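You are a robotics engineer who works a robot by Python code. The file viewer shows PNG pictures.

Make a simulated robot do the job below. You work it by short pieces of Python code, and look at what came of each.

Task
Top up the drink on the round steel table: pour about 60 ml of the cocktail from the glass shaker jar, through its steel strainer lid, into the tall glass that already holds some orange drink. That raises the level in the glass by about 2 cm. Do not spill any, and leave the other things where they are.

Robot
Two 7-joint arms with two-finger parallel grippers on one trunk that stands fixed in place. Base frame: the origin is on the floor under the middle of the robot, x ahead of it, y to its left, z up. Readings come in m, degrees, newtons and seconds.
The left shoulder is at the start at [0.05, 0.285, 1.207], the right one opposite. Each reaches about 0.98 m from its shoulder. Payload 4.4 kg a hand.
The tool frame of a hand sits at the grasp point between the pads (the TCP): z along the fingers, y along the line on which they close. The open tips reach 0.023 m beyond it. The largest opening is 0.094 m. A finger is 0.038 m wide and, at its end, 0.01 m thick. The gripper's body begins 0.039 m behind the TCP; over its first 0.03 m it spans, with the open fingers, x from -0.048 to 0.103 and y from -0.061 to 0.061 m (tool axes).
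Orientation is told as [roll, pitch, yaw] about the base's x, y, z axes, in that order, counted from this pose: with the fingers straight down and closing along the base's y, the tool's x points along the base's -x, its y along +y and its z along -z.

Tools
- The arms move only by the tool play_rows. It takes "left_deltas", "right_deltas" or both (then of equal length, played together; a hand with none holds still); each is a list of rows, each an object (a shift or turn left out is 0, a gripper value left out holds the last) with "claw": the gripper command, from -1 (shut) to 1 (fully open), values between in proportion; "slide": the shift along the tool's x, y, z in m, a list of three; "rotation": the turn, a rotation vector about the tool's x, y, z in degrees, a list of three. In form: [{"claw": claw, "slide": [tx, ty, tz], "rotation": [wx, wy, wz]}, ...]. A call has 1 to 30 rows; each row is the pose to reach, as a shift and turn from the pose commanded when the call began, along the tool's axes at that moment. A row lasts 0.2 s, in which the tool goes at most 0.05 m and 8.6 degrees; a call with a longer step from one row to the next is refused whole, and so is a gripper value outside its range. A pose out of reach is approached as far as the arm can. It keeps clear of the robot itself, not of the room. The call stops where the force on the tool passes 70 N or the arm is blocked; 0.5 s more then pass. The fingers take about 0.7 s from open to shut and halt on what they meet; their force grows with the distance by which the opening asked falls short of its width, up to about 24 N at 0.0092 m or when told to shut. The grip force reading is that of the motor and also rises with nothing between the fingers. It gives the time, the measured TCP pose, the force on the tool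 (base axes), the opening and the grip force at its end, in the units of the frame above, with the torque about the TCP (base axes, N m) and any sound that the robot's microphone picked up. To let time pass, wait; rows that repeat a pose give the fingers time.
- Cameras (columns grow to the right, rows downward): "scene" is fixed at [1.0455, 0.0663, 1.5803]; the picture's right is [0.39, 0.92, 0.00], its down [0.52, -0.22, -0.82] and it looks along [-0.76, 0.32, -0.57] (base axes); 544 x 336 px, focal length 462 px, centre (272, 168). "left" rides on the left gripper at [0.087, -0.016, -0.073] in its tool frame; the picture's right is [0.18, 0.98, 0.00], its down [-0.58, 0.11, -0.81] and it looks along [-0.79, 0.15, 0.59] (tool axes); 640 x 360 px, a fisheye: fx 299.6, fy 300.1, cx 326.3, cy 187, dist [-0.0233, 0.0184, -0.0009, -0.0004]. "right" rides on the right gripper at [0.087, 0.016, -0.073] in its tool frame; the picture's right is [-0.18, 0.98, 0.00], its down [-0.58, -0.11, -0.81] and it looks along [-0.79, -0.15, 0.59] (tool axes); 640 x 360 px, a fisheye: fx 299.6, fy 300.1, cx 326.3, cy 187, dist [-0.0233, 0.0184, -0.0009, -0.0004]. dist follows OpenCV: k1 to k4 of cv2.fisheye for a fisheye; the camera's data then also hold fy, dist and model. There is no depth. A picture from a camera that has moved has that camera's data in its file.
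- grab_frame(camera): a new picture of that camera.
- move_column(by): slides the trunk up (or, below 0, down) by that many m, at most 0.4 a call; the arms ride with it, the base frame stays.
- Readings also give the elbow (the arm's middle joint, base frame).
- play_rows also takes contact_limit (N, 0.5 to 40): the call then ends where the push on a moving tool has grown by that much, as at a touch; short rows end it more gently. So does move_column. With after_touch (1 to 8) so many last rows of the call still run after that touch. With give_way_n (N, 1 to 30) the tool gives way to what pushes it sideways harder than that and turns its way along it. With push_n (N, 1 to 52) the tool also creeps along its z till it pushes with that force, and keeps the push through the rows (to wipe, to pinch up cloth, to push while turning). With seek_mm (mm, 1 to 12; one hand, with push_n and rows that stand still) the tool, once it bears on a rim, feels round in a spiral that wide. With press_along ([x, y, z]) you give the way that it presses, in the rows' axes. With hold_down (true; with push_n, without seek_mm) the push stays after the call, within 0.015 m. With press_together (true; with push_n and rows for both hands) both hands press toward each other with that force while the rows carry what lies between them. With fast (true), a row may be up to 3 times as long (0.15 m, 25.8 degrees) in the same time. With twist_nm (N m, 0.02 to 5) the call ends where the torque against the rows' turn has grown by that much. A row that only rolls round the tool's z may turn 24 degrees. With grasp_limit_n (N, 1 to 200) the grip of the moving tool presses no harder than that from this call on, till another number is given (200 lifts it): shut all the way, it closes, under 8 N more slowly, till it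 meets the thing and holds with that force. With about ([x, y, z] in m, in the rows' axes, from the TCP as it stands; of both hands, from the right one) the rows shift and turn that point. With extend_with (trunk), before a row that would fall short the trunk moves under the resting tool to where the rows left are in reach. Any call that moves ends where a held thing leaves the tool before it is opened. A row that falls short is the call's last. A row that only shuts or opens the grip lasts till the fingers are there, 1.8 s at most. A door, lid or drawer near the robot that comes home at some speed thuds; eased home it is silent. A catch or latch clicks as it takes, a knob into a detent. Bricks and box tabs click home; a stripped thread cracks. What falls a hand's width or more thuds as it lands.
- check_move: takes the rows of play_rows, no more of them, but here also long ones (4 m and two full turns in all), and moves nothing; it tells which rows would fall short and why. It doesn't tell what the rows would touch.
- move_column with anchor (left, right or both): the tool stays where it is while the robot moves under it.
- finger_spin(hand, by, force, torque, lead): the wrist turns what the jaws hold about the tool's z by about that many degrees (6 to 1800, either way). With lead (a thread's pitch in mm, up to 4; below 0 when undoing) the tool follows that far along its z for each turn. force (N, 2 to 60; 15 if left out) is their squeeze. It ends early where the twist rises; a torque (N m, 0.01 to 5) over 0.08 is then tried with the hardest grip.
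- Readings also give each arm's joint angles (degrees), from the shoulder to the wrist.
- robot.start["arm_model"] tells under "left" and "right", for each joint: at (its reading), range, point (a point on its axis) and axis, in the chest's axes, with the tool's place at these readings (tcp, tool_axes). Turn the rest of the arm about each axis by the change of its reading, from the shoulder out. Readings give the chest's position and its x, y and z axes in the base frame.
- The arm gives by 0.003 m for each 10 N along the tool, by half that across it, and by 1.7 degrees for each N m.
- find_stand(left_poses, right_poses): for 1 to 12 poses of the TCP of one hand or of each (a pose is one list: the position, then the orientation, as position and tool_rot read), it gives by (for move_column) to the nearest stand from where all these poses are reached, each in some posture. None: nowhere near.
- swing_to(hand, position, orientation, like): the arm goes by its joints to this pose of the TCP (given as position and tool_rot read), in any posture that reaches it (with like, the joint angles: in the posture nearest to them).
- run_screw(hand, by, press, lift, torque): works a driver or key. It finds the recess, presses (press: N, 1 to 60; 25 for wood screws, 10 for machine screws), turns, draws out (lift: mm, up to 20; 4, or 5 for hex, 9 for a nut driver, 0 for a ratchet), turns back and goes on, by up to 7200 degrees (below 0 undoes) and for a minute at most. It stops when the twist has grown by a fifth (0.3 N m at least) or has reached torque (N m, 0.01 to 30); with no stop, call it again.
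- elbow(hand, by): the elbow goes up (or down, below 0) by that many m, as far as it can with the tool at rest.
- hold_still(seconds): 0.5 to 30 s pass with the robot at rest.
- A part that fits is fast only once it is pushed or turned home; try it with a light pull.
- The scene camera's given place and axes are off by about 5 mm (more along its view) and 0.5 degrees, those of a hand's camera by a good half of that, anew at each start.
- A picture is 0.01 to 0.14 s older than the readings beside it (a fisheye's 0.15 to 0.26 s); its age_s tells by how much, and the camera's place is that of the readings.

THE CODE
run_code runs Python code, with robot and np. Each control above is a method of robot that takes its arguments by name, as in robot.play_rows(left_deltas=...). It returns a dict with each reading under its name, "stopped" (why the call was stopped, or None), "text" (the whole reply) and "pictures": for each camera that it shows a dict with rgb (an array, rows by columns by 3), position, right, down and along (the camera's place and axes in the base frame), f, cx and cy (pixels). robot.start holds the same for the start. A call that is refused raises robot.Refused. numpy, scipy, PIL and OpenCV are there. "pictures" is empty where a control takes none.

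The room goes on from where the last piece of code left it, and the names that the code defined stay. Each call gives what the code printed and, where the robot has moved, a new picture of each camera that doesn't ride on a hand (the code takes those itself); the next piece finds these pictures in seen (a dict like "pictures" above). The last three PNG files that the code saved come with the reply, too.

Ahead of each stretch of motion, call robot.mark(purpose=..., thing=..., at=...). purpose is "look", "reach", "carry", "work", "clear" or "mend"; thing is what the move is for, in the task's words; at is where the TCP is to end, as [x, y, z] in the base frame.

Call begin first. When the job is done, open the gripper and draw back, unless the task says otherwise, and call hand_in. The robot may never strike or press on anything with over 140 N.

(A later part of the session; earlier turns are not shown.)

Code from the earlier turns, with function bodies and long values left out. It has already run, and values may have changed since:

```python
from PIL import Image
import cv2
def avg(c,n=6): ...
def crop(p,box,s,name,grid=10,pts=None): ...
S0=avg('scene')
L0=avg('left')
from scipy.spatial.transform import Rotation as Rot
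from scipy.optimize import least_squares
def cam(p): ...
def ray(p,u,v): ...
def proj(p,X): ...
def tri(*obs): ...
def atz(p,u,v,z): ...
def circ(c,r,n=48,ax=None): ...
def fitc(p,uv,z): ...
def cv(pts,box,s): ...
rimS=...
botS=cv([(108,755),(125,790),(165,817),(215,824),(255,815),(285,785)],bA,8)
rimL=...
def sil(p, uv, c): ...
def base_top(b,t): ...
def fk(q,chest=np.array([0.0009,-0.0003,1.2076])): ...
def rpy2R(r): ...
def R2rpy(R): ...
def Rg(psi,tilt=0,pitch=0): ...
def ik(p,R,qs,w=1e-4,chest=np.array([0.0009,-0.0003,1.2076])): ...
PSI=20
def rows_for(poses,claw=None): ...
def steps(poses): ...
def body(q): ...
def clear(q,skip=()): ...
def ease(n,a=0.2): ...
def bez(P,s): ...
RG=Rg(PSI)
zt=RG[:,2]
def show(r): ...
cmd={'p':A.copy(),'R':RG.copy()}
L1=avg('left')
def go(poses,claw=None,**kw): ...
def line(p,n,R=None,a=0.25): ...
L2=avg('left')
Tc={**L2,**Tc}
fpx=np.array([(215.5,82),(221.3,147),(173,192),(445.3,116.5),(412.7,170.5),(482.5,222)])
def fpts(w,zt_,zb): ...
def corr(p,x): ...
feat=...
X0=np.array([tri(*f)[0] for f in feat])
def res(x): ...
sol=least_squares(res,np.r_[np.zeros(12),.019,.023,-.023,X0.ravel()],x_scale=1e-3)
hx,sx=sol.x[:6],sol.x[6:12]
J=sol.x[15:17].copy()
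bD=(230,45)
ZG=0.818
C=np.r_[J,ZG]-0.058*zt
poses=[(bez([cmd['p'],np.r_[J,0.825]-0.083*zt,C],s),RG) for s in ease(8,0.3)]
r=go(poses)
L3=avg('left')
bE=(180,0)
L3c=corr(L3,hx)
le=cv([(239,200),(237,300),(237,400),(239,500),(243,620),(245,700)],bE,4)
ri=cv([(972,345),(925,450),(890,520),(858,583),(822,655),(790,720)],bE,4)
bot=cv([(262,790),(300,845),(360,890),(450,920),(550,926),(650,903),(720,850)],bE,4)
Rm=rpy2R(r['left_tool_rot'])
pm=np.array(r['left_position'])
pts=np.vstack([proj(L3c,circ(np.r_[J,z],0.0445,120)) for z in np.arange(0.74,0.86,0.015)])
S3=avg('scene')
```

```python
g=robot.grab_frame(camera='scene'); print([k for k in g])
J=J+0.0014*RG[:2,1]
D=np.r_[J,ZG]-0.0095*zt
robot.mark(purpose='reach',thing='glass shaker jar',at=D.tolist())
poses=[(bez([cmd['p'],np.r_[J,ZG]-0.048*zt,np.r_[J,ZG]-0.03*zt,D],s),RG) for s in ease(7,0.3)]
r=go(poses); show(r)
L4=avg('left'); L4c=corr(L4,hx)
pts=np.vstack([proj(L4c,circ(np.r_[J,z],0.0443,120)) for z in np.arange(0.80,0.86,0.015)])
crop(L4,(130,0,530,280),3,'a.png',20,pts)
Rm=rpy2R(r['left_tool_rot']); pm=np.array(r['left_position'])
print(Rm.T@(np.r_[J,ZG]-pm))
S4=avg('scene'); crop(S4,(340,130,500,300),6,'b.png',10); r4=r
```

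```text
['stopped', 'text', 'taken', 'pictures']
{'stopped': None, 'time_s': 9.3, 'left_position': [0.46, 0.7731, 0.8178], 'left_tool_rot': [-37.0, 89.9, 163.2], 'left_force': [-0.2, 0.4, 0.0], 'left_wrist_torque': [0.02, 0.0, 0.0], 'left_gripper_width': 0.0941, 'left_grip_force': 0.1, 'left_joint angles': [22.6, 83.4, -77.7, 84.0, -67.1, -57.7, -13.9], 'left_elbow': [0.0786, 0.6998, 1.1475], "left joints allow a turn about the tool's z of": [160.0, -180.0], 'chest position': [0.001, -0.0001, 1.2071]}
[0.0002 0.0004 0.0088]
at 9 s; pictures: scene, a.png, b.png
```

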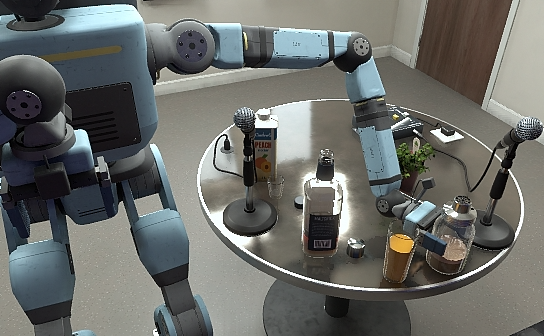

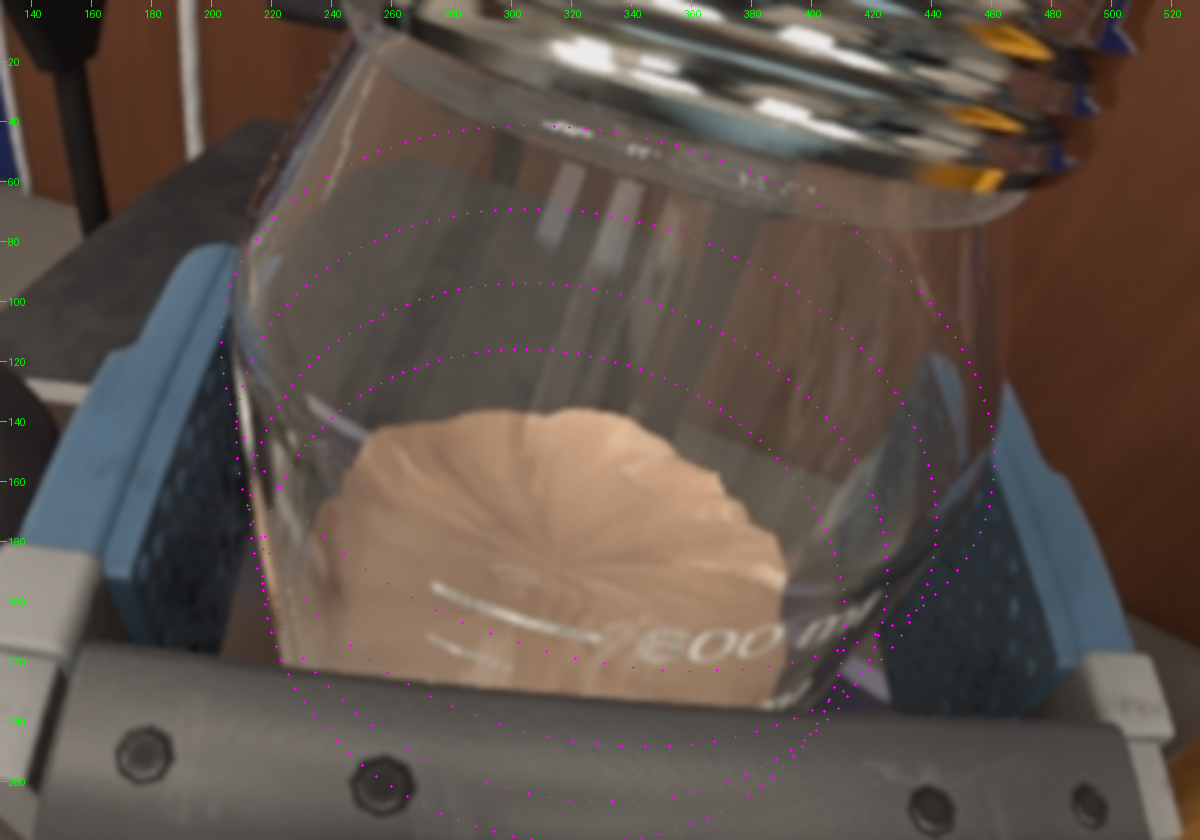

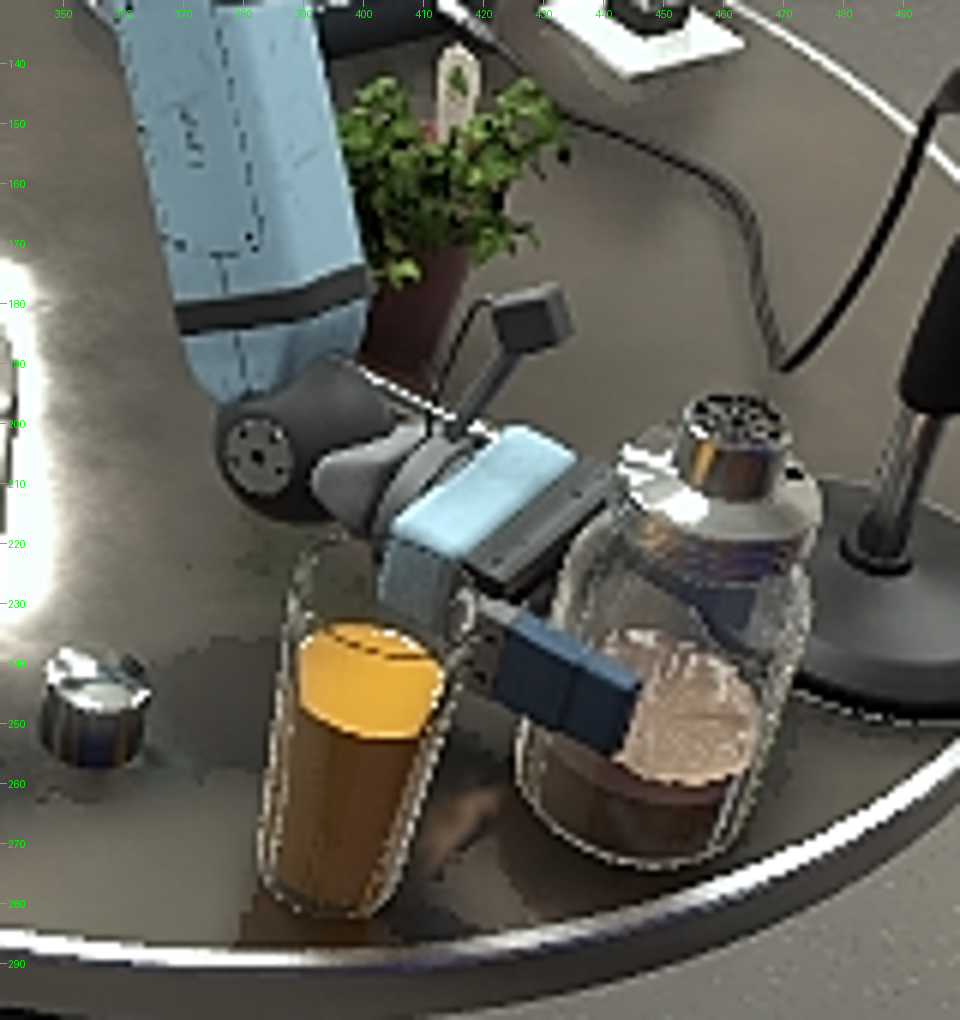

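```python
r=go([(cmd['p'],cmd['R'])],claw=-1); show(r); r5=r
L5=avg('left'); L5c=corr(L5,hx); S5=avg('scene')
crop(L5,(130,0,530,280),3,'a.png',20)
def shift(a,b,box):
    ga=cv2.cvtColor(a['rgb'],cv2.COLOR_RGB2GRAY).astype(np.float32);gb=cv2.cvtColor(b['rgb'],cv2.COLOR_RGB2GRAY).astype(np.float32)
    x0,y0,x1,y1=box
    W=np.array([[1,0,x0],[0,1,y0]],np.float32)
    c,W=cv2.findTransformECC(ga[y0:y1,x0:x1],gb,W,cv2.MOTION_TRANSLATION,(3,200,1e-6),None,3)
    return W[:,2]-[x0,y0],round(c,3)
print(shift(S3,S4,(450,192,473,213)),shift(S3,S5,(450,192,473,213)),shift(S3,S5,(428,262,462,277)))
d=shift(S3,S5,(450,192,473,213))[0]; Sc=corr(S5,sx)
print(atz(Sc,461.7+d[0],199+d[1],0.928)-atz(Sc,461.7,199,0.928))
crop(S5,(380,170,490,290),9,'b.png',5)
Rm=rpy2R(r['left_tool_rot']); pm=np.array(r['left_position'])
w=r['left_gripper_width']/2
print(proj(Sc,pm+np.array([[.019,w,.023],[.019,w+.01,.023],[-.019,w,.023],[-.019,w+.01,.023]])@Rm.T))
```

```text
{'stopped': None, 'time_s': 10.3, 'left_position': [0.46, 0.7731, 0.8179], 'left_tool_rot': [-17.7, 89.9, -177.7], 'left_force': [-0.7, -1.2, 0.1], 'left_mean force': [-0.13, 0.15, -0.04], 'left_wrist_torque': [0.01, 0.01, 0.01], 'left_gripper_width': 0.0905, 'left_grip_force': 24.3, 'left_joint angles': [22.6, 83.4, -77.7, 84.0, -67.1, -57.7, -13.9], 'left_elbow': [0.0786, 0.6998, 1.1475], "left joints allow a turn about the tool's z of": [160.0, -180.0], 'chest position': [0.0009, -0.0002, 1.2071]}
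(array([0.4955, 0.4128]), 0.972) (array([0.4048, 0.5034]), 0.961) (array([-0.1728,  0.2187]), 0.825)
[ 0.0018 -0.0004  0.    ]
[[447.763  242.039 ]
 [445.4891 244.1675]
 [444.1633 253.9334]
 [441.9169 256.081 ]]
at 10 s; pictures: scene, a.png, b.png
```

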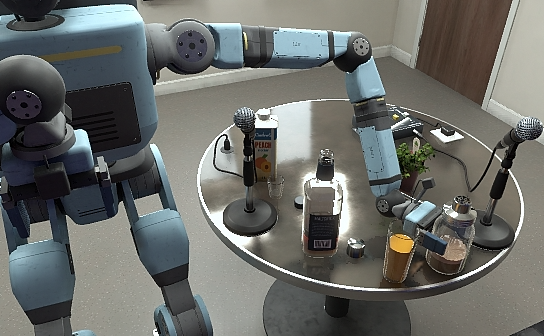

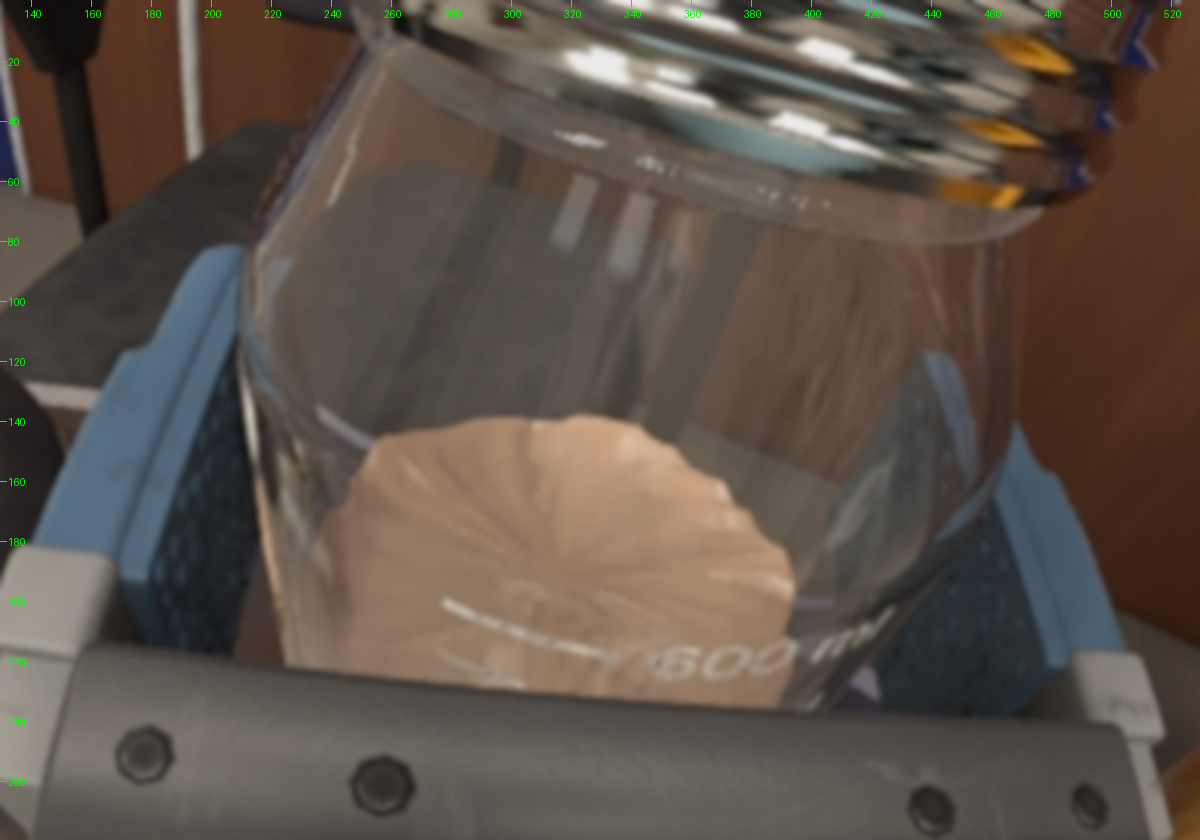

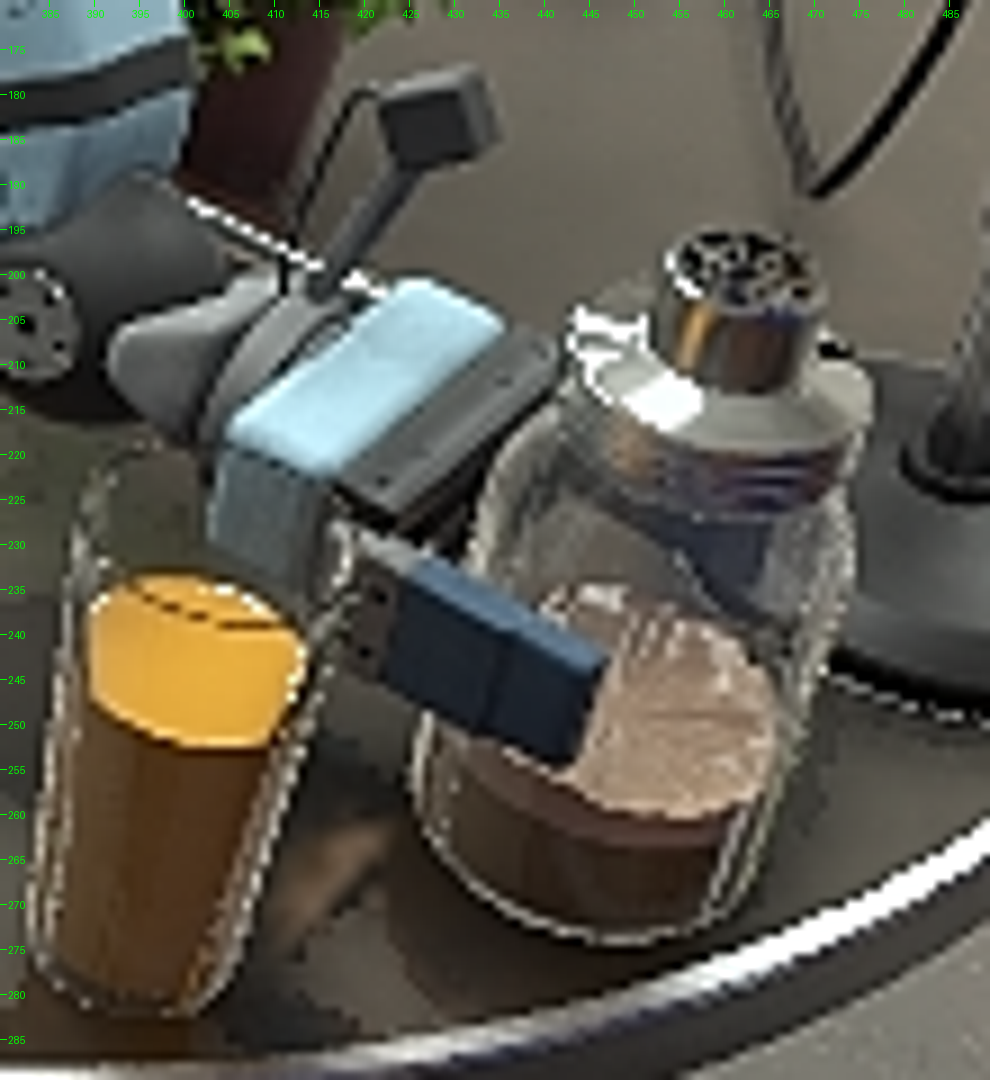

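```python
G=np.array([0.4565,0.638]); ZR=0.882
print(fitc(corr(S0,sx),rimS,0.880),fitc(corr(L0,hx),rimL,0.880),fitc(corr(S0,sx),botS,0.738))
crop(L2,(400,160,540,280),6,'a.png',10,proj(corr(L2,hx),circ(np.r_[G,0.880],0.0335)))
crop(L5,(440,180,640,360),4,'b.png',10,proj(corr(L5,hx),circ(np.r_[G,0.880],0.0335)))
# inner profile (height above the grasp point, radius)
hin=np.array([0.744,0.852,0.875,0.900,0.908,0.928])-ZG; rin=[0.0425,0.0425,0.032,0.032,0.0165,0.0165]
hh,aa,bb=np.meshgrid(np.arange(hin[0]+.0005,hin[-1],.001),np.arange(-.043,.043,.0005),[0],indexing='ij')
wd=2*np.sqrt(np.maximum(np.interp(hh,hin,rin)**2-aa**2,0))*.001*.0005*1e6
def keep(t,rl=0.016):
    t=np.radians(t); z=hh*np.cos(t)-aa*np.sin(t); return wd[z<hin[-1]*np.cos(t)-rl*np.sin(t)].sum()
print([(t,round(keep(t))) for t in range(70,112,2)])
ho=np.array([0.739,0.739,0.854,0.876,0.878,0.902,0.909,0.928,0.928])-ZG; ro=np.array([0,0.0455,0.0455,0.037,0.037,0.036,0.018,0.018,0])
prof=np.vstack([np.linspace([ho[i],ro[i]],[ho[i+1],ro[i+1]],30) for i in range(len(ho)-1)])
LIP=np.array([0.110,0.017,0.010]); dr=RG[:,1]
def pose_lip(t,back,h):
    R=Rg(PSI,t); return np.r_[G,ZR+h]-back*dr-R@LIP,R
def jarclear(p,R):
    th=np.linspace(0,2*np.pi,36,endpoint=False)
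    X=np.vstack([np.c_[prof[:,0],prof[:,1]*np.cos(a),prof[:,1]*np.sin(a)+0.010] for a in th])@R.T+p
    d=np.hypot(np.maximum(np.hypot(X[:,0]-G[0],X[:,1]-G[1])-0.034,0),np.maximum(X[:,2]-ZR,0))
    return d.min().round(4),X[:,2].min().round(3),(np.hypot(X[:,0]-.42,X[:,1]-.945).min()-.02).round(3)
for t in (60,70,75,80,85,90,95,100,105): print(t,[jarclear(*pose_lip(t,0.010,h))[0] for h in (0.02,0.025,0.03,0.035,0.04,0.045)])
```

```text
(array([0.4567, 0.6383, 0.0334]), np.float64(0.0014)) (array([0.4569, 0.6384, 0.0328]), np.float64(0.0018)) (array([0.4602, 0.6355, 0.0262]), np.float64(0.0006))
[(70, 655), (72, 622), (74, 581), (76, 538), (78, 490), (80, 442), (82, 393), (84, 345), (86, 297), (88, 250), (90, 208), (92, 161), (94, 121), (96, 85), (98, 54), (100, 32), (102, 19), (104, 10), (106, 5), (108, 2), (110, 1)]
60 [np.float64(0.0), np.float64(0.0), np.float64(0.0), np.float64(0.0), np.float64(0.003), np.float64(0.0072)]
70 [np.float64(0.0), np.float64(0.0), np.float64(0.0007), np.float64(0.0053), np.float64(0.0099), np.float64(0.0146)]
75 [np.float64(0.0), np.float64(0.0), np.float64(0.0036), np.float64(0.0083), np.float64(0.0131), np.float64(0.0179)]
80 [np.float64(0.0), np.float64(0.0014), np.float64(0.0063), np.float64(0.0111), np.float64(0.016), np.float64(0.0209)]
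85 [np.float64(0.0001), np.float64(0.0038), np.float64(0.0088), np.float64(0.0137), np.float64(0.0187), np.float64(0.0236)]
90 [np.float64(0.0022), np.float64(0.0063), np.float64(0.0112), np.float64(0.0161), np.float64(0.0211), np.float64(0.0261)]
95 [np.float64(0.0049), np.float64(0.0091), np.float64(0.0138), np.float64(0.0187), np.float64(0.0236), np.float64(0.0286)]
100 [np.float64(0.0076), np.float64(0.0119), np.float64(0.0165), np.float64(0.0214), np.float64(0.0263), np.float64(0.0312)]
105 [np.float64(0.0103), np.float64(0.0147), np.float64(0.0193), np.float64(0.0241), np.float64(0.029), np.float64(0.0339)]
at 10 s; pictures: a.png, b.png
```

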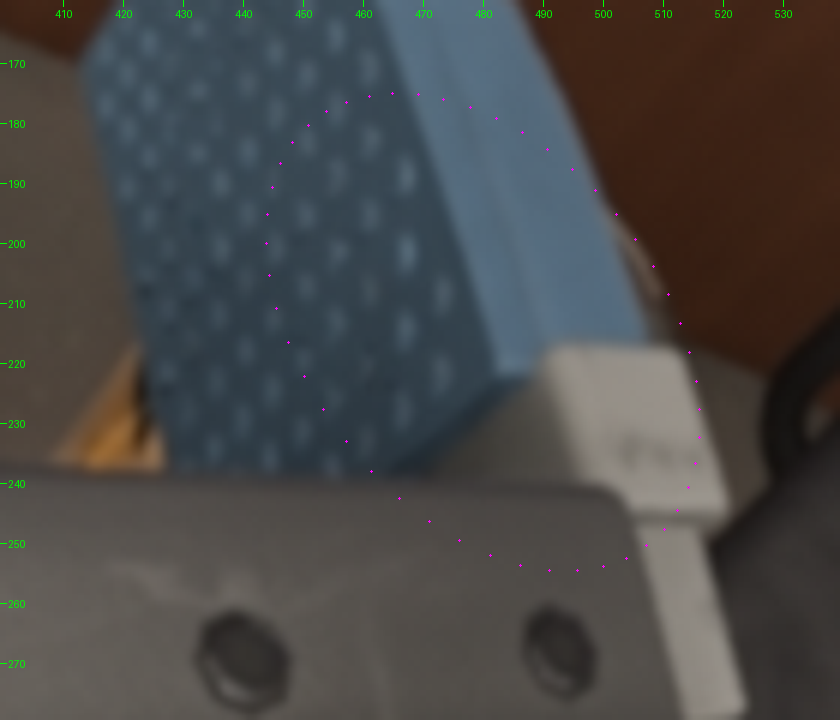

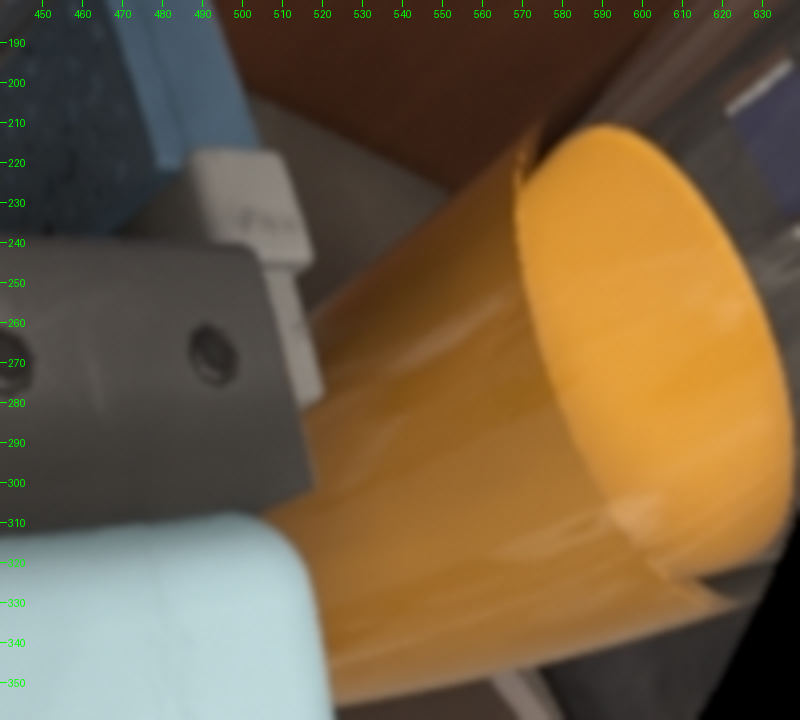

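```python
G=np.array([0.4568,0.6383]); ZR=0.881
P75,R75=pose_lip(78,0.004,0.038)
robot.mark(purpose='carry',thing='glass shaker jar',at=P75.tolist())
E=D+np.array([0,0,0.06])-0.008*zt
poses=[(bez([cmd['p'],D+[0,0,0.035],E],s),RG) for s in ease(6,0.35)]
r=go(poses); show(r)
L6=avg('left',3); crop(L6,(130,0,640,360),2,'a.png',20)
print(shift(L5,L6,(270,190,430,232)),shift(L5,L6,(300,5,480,85)))
tiltposes=[(bez([cmd['p'],cmd['p']+[-0.008,-0.003,0.035],P75+[0.01,0.015,0.003],P75],s),Rg(PSI,78*s)) for s in ease(20,0.3)]
q=np.array(r['left_joint angles'])
for p,R in tiltposes[1::2]:
    q,e=ik(p,R,q); print(p,jarclear(p,R),clear(q,('jar','micL')),q.round(0))
print(steps(tiltposes),robot.check_move(left_deltas=rows_for(tiltposes))['text'])
```

```text
{'stopped': None, 'time_s': 11.8, 'left_position': [0.4534, 0.7696, 0.8775], 'left_tool_rot': [5.7, 89.7, -154.0], 'left_force': [-0.7, 0.1, -6.9], 'left_wrist_torque': [-0.03, 0.1, 0.0], 'left_gripper_width': 0.0905, 'left_grip_force': 23.7, 'left_joint angles': [23.1, 91.0, -76.0, 92.7, -63.9, -56.0, -16.6], 'left_elbow': [0.0576, 0.7055, 1.1974], "left joints allow a turn about the tool's z of": [150.0, -180.0], 'chest position': [0.0005, 0.0002, 1.208]}
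(array([ 0.3414, -0.0005]), 0.974) (array([ 0.0262, -0.3558]), 0.946)
[0.4514 0.7696 0.8804] (np.float64(0.0552), np.float64(0.8), np.float64(0.109)) ('glass', np.float64(0.026)) [ 23.  91. -76.  93. -64. -56. -18.]
[0.4492 0.7688 0.8871] (np.float64(0.0545), np.float64(0.803), np.float64(0.102)) ('glass', np.float64(0.027)) [ 22.  92. -75.  94. -64. -56. -24.]
[0.4447 0.7671 0.8963] (np.float64(0.0532), np.float64(0.808), np.float64(0.092)) ('glass', np.float64(0.027)) [ 22.  94. -75.  96. -63. -57. -33.]
[0.4381 0.7644 0.9044] (np.float64(0.0508), np.float64(0.813), np.float64(0.083)) ('glass', np.float64(0.026)) [ 21.  95. -75.  97. -63. -57. -44.]
[0.4307 0.7609 0.9096] (np.float64(0.0455), np.float64(0.82), np.float64(0.078)) ('glass', np.float64(0.028)) [ 21.  96. -75.  99. -63. -58. -56.]
[0.4233 0.7568 0.9126] (np.float64(0.039), np.float64(0.827), np.float64(0.076)) ('glass', np.float64(0.033)) [ 20.  97. -75. 100. -63. -59. -67.]
[0.4163 0.7519 0.9136] (np.float64(0.0324), np.float64(0.836), np.float64(0.079)) ('glass', np.float64(0.04)) [ 19.  98. -75. 102. -62. -60. -78.]
[0.4113 0.7472 0.9134] (np.float64(0.0219), np.float64(0.844), np.float64(0.083)) ('glass', np.float64(0.047)) [ 18.  98. -75. 103. -62. -61. -88.]
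[0.4088 0.7441 0.913 ] (np.float64(0.0141), np.float64(0.85), np.float64(0.087)) ('glass', np.float64(0.05)) [ 17.  99. -75. 103. -62. -62. -93.]
[0.408  0.7431 0.9128] (np.float64(0.0115), np.float64(0.852), np.float64(0.088)) ('bottle', np.float64(0.05)) [ 17.  99. -75. 103. -62. -62. -95.]
(np.float64(0.005576358139520148), np.float64(5.571428571428587)) every row is in reach
at 12 s; pictures: scene, a.png
```

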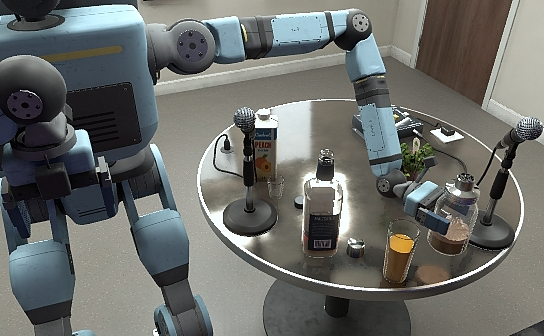

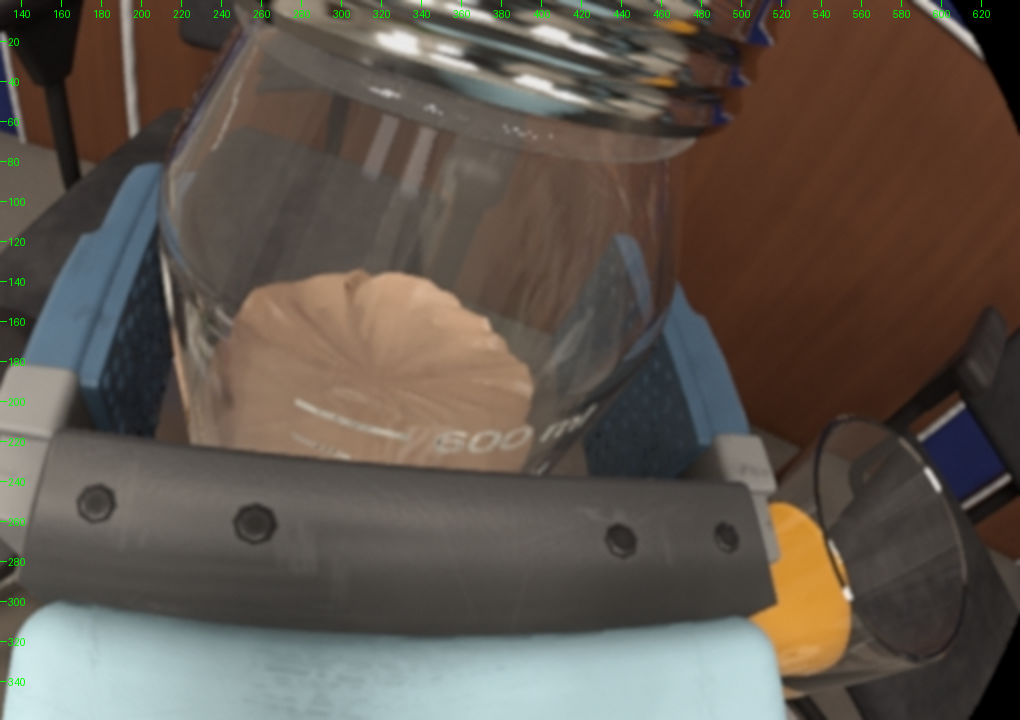

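```python
rim6=cv([(815,465),(825,425),(850,417),(890,435),(935,482),(958,535),(965,595),(950,645),(915,660),(880,645),(848,595),(825,530)],(130,0),2)
for z in (0.877,0.880,0.883): print(z,fitc(corr(L6,hx),rim6,z))
f=fitc(corr(L6,hx),rim6,0.880)[0]
assert np.linalg.norm(f[:2]-G)<0.006
r=go(tiltposes); show(r); r7=r
S7=avg('scene',4);L7=avg('left',2)
Rm=rpy2R(r['left_tool_rot']); pm=np.array(r['left_position'])
pts=np.vstack([proj(corr(S7,sx),circ(pm+Rm@[0.110,0,0.010],0.018,24,Rm[:,0])),proj(corr(S7,sx),circ(np.r_[G,0.880],0.0335,24))])
crop(S7,(360,160,480,290),8,'a.png',10,pts); crop(L7,(0,0,640,360),2,'b.png',40)
print('lip',pm+Rm@LIP,'tilt',np.degrees(np.arccos(Rm[2,0])))
```

```text
0.877 (array([0.4622, 0.631 , 0.035 ]), np.float64(0.0018))
0.88 (array([0.4594, 0.6355, 0.0338]), np.float64(0.0017))
0.883 (array([0.4566, 0.64  , 0.0326]), np.float64(0.0017))
{'stopped': None, 'time_s': 16.9, 'left_position': [0.4101, 0.7426, 0.9127], 'left_tool_rot': [-90.0, 12.2, 110.1], 'left_force': [-1.3, -0.4, -7.2], 'left_wrist_torque': [-0.13, 0.0, -0.01], 'left_gripper_width': 0.0905, 'left_grip_force': 24.6, 'left_joint angles': [19.4, 98.8, -76.4, 103.9, -61.7, -61.8, -95.8], 'left_elbow': [0.0406, 0.7044, 1.2509], "left joints allow a turn about the tool's z of": [70.0, -270.0], 'chest position': [-0.0007, 0.0, 1.207]}
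lip [0.4577 0.6417 0.9193] tilt 77.80000000000001
at 17 s; pictures: scene, a.png, b.png
```

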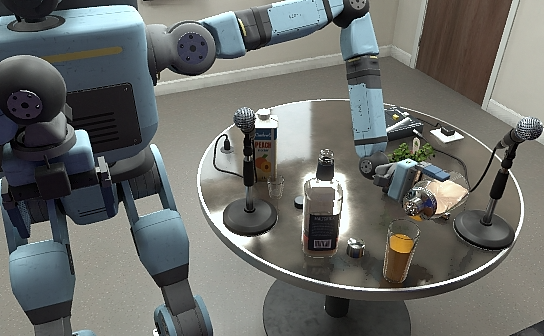

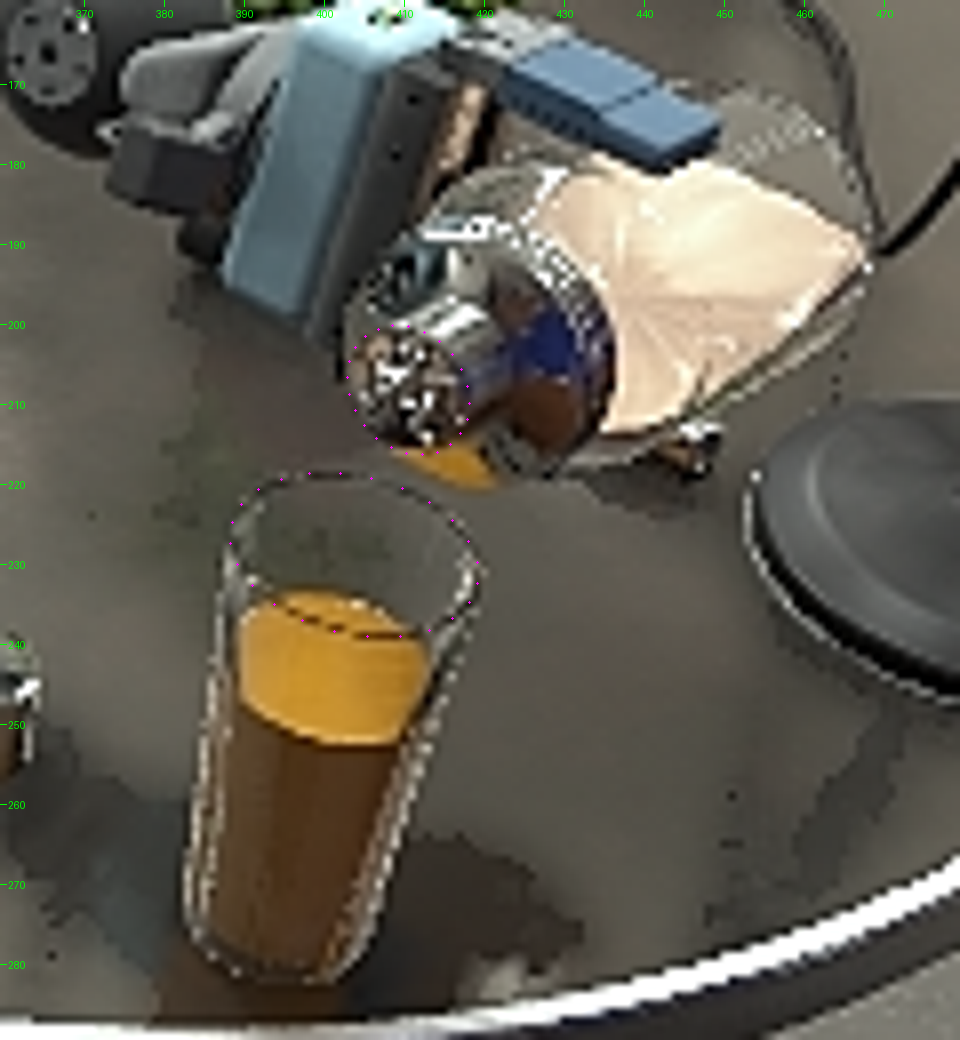

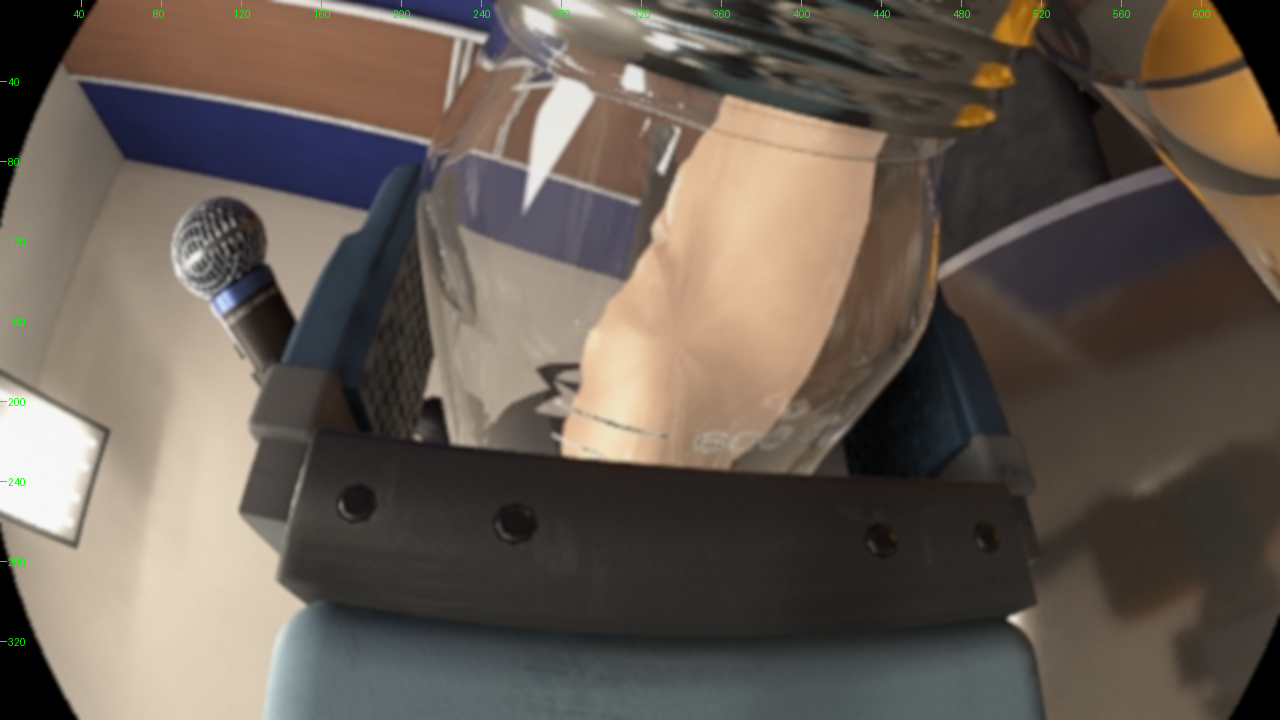

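```python
from scipy.ndimage import map_coordinates
Sc=corr(S7,sx); az0=np.arctan2(*(Sc['position'][:2]-G)[::-1])
zs=np.arange(0.80,0.90,0.0005); azs=az0+np.radians(np.linspace(-30,30,13))
rw=0.0298+(zs-0.836)*0.048
UV=np.array([proj(Sc,np.c_[G[0]+rw*np.cos(a),G[1]+rw*np.sin(a),zs]) for a in azs])
def profile(p): return np.array([map_coordinates(p['rgb'][:,:,c].astype(float),[UV[:,:,1],UV[:,:,0]],order=1).mean(0) for c in range(3)]).T
def level(p):
    f=profile(p)[:,0]; lo_=np.median(f[:40]); hi_=np.percentile(f,90); th=(lo_+hi_)/2
    i=np.argmax(f>th); return zs[i-1]+0.0005*(th-f[i-1])/(f[i]-f[i-1])
print([round(level(s),4) for s in (S0,S3,S4,S5,S7,r7['pictures']['scene'])])
print(np.c_[zs,profile(S7).round(0)][40:170:6])
Z0=level(S7)
robot.mark(purpose='work',thing='pour cocktail from the shaker jar into the tall glass',at=pose_lip(95,0.004,0.027)[0].tolist())
r=robot.hold_still(seconds=2); print(r['text'])
```

```text
Traceback (most recent call last):
  File "code21", line 10, in <module>
    print([round(level(s),4) for s in (S0,S3,S4,S5,S7,r7['pictures']['scene'])])
                                                      ~~~~~~~~~~~~~~^^^^^^^^^
KeyError: 'scene'
at 17 s; pictures: none, as the robot has not moved
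```

```python
print(r7['pictures'].keys())
print([round(level(s),4) for s in (S0,S3,S4,S5,S7)])
print(np.c_[zs,profile(S7).round(0)][40:170:6])
Z0=level(S7)
robot.mark(purpose='work',thing='pour cocktail from the shaker jar into the tall glass',at=pose_lip(95,0.004,0.027)[0].tolist())
r=robot.hold_still(seconds=2); print(r['text'])
```

```text
dict_keys([])
[np.float64(0.836), np.float64(0.836), np.float64(0.836), np.float64(0.836), np.float64(0.836)]
[[  0.82   78.     53.     29.   ]
 [  0.823  78.     53.     29.   ]
 [  0.826  78.     53.     29.   ]
 [  0.829  78.     53.     27.   ]
 [  0.832  74.     46.     16.   ]
 [  0.835  99.     63.     21.   ]
 [  0.838 202.    157.     81.   ]
 [  0.841 201.    149.     58.   ]
 [  0.844 198.    145.     49.   ]
 [  0.847 198.    144.     48.   ]
 [  0.85  197.    143.     47.   ]
 [  0.853 196.    143.     47.   ]
 [  0.856 195.    142.     46.   ]
 [  0.859 193.    140.     46.   ]
 [  0.862 191.    139.     44.   ]
 [  0.865 191.    138.     45.   ]
 [  0.868 190.    137.     44.   ]
 [  0.871 187.    135.     44.   ]
 [  0.874 187.    137.     51.   ]
 [  0.877 166.    119.     45.   ]
 [  0.88  136.     93.     29.   ]
 [  0.883 171.    130.     61.   ]]
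time_s: 18.9
left_position: [0.4103, 0.7427, 0.9126]
left_tool_rot: [-90.0, 12.2, 110.1]
left_force: [-0.3, 1.0, -6.9]
left_mean force: [0.03, 0.08, -6.57]
left_wrist_torque: [-0.11, 0.02, -0.01]
left_gripper_width: 0.0905
left_grip_force: 24.2
left_joint angles: [19.4, 98.8, -76.4, 103.9, -61.7, -61.8, -95.8]
left_elbow: [0.0406, 0.7044, 1.2509]
right_position: [0.5112, 0.0019, 1.1936]
right_tool_rot: [0.0, 0.0, 0.0]
right_force: [-0.6, 0.6, -0.4]
right_mean force: [0.07, -0.04, 0.02]
right_wrist_torque: [0.02, -0.03, -0.02]
right_gripper_width: 0.094
right_grip_force: 0.2
right_joint angles: [90.9, 14.5, -70.1, 99.0, -85.8, 109.7, -94.6]
right_elbow: [0.4596, -0.3719, 1.2171]
trunk travel left (down, up): [-0.286, 0.277]
chest position: [-0.0006, 0.0, 1.207]
chest axes: [[1.0, 0.0, -0.0005], [0.0, 1.0, -0.0008], [0.0005, 0.0008, 1.0]]
at 19 s; pictures: scene
```

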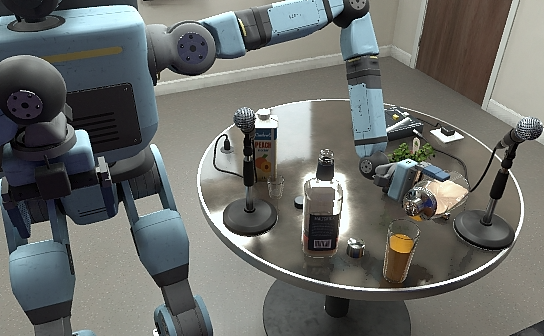

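```python
def PP(t): return pose_lip(t,0.004,np.interp(t,[78,90,95,105],[0.038,0.030,0.028,0.025]))
TH=78.
log=[];frames=[]
def tilt(t,n,a=0.01):
    global TH
    r=go([PP(TH+(t-TH)*s) for s in ease(n,a)]); TH=t; return r
def gauge(r):
    p=robot.grab_frame(camera='scene')['pictures']['scene']; dz=(level(p)-Z0)*1000
    log.append((r['time_s'],TH,round(dz,2),r['left_force'][2],r.get('left_mean force',[0,0,None])[2],r.get('sound'))); frames.append(p); return dz
def strip(fr,name,box=(380,190,445,270),s=5,cols=4):
    W=(box[2]-box[0])*s;H=(box[3]-box[1])*s
    im=Image.new('RGB',(W*min(cols,len(fr)),H*((len(fr)+cols-1)//cols)))
    for i,p in enumerate(fr): im.paste(Image.fromarray(p['rgb']).crop(box).resize((W,H),Image.BICUBIC),(W*(i%cols),H*(i//cols)))
    im.save(name)
r=tilt(87,9,0.35); dz=gauge(r)
while dz<0.7 and TH<91.9 and r['stopped'] is None:
    r=tilt(TH+1.25,4); dz=gauge(r)
L8=robot.grab_frame(camera='left')['pictures']['left']
for l in log: print(l)
strip(frames[-4:],'a.png'); crop(L8,(320,0,640,200),3,'b.png',40)
```

```text
(20.9, 87, np.float64(0.02), -6.8, None, None)
(22.2, 88.25, np.float64(0.01), -5.9, None, None)
(23.2, 89.5, np.float64(0.04), -6.9, None, None)
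(24.3, 90.75, np.float64(0.03), -6.6, None, None)
(25.3, 92.0, np.float64(0.03), -6.2, None, None)
at 25 s; pictures: scene, a.png, b.png
```

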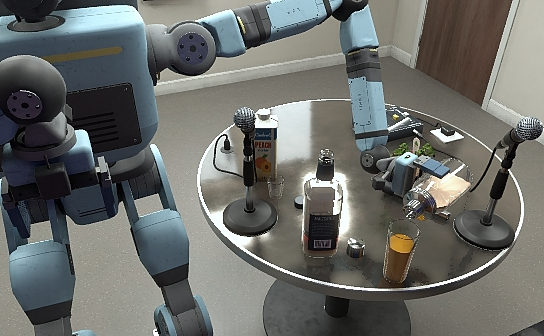

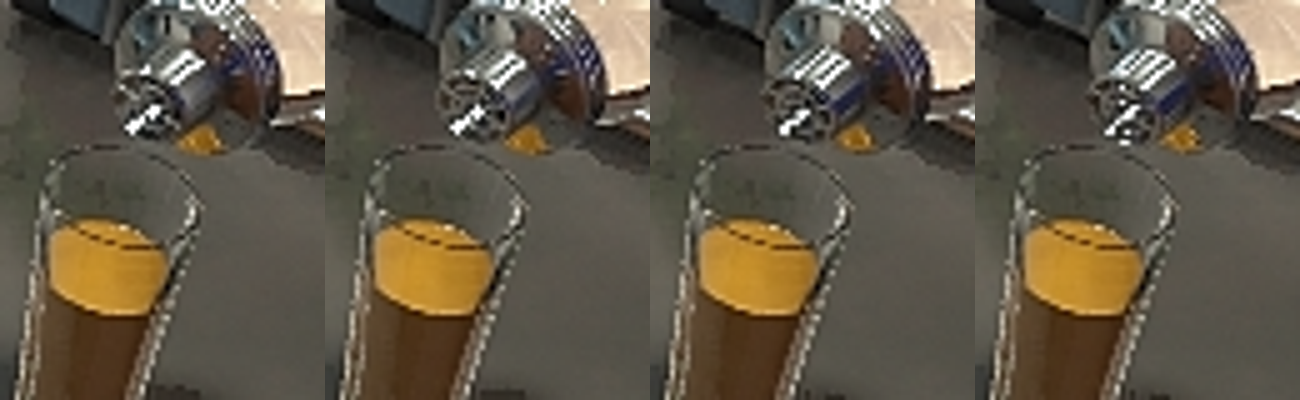

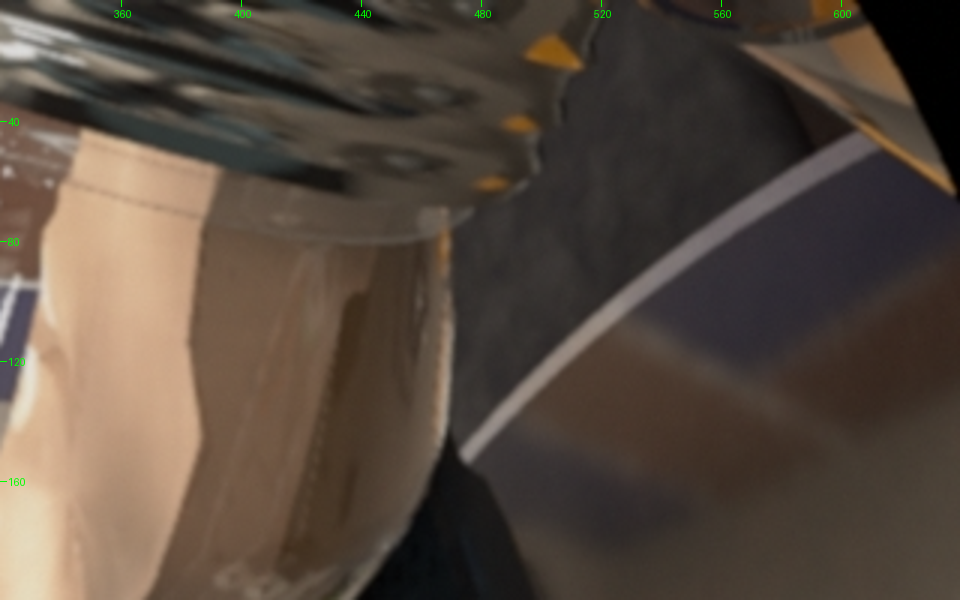

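```python
n0=len(log); dz=gauge(r)
while dz<0.8 and TH<99.9 and r['stopped'] is None:
    r=tilt(TH+1.25,4); dz=gauge(r)
if dz>5: r=tilt(88,4); dz=gauge(r)
for l in log[n0:]: print(l)
strip(frames[-4:],'a.png')
```

```text
(25.3, 92.0, np.float64(0.02), -6.2, None, None)
(26.3, 93.25, np.float64(0.04), -6.5, None, None)
(27.5, 94.5, np.float64(0.04), -7.1, None, None)
(28.8, 95.75, np.float64(0.02), -7.4, None, None)
(29.8, 97.0, np.float64(0.04), -6.4, None, None)
(31.0, 98.25, np.float64(0.03), -6.5, None, None)
(32.0, 99.5, np.float64(0.03), -6.1, None, None)
(33.0, 100.75, np.float64(0.02), -6.3, None, None)
at 33 s; pictures: scene, a.png
```

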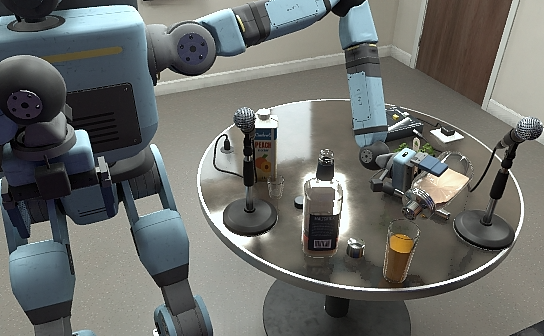

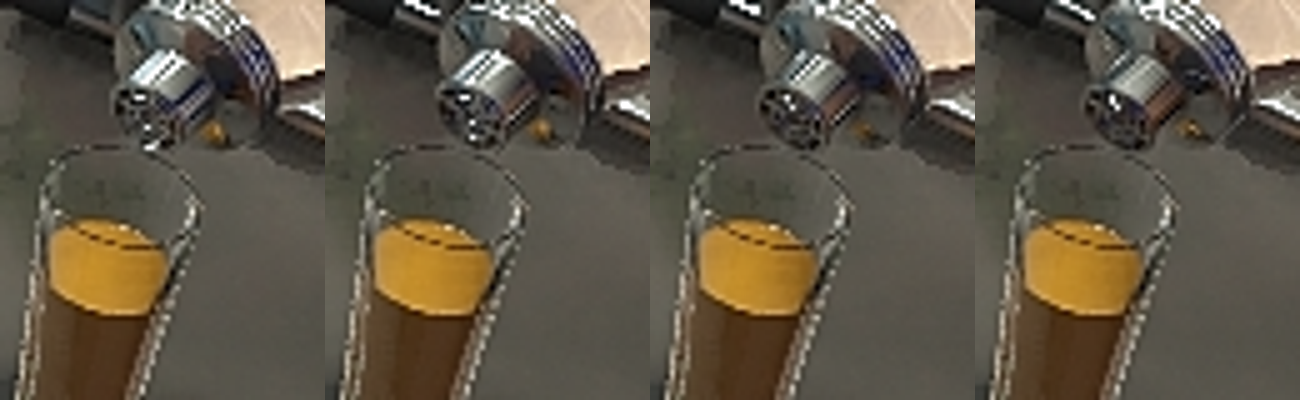

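```python
L9=avg('left',2);S9=avg('scene',3)
Rm=rpy2R(r['left_tool_rot']); pm=np.array(r['left_position']); show(r)
print('lip',pm+Rm@LIP,'tilt',np.degrees(np.arccos(Rm[2,0])))
crop(L9,(200,0,640,260),3,'b.png',20); crop(S9,(350,140,500,300),7,'a.png',10)
```

```text
{'stopped': None, 'time_s': 33.0, 'left_position': [0.4103, 0.7359, 0.9449], 'left_tool_rot': [-89.9, -10.7, 110.2], 'left_force': [-0.2, 0.4, -6.3], 'left_wrist_torque': [-0.03, 0.05, -0.07], 'left_gripper_width': 0.0905, 'left_grip_force': 24.4, 'left_joint angles': [18.4, 102.5, -73.6, 107.5, -59.6, -60.6, -119.6], 'left_elbow': [0.0315, 0.6989, 1.2778], "left joints allow a turn about the tool's z of": [50.0, -290.0], 'chest position': [-0.0007, -0.0001, 1.207]}
lip [0.4559 0.6409 0.9078] tilt 100.7
at 33 s; pictures: b.png, a.png
```

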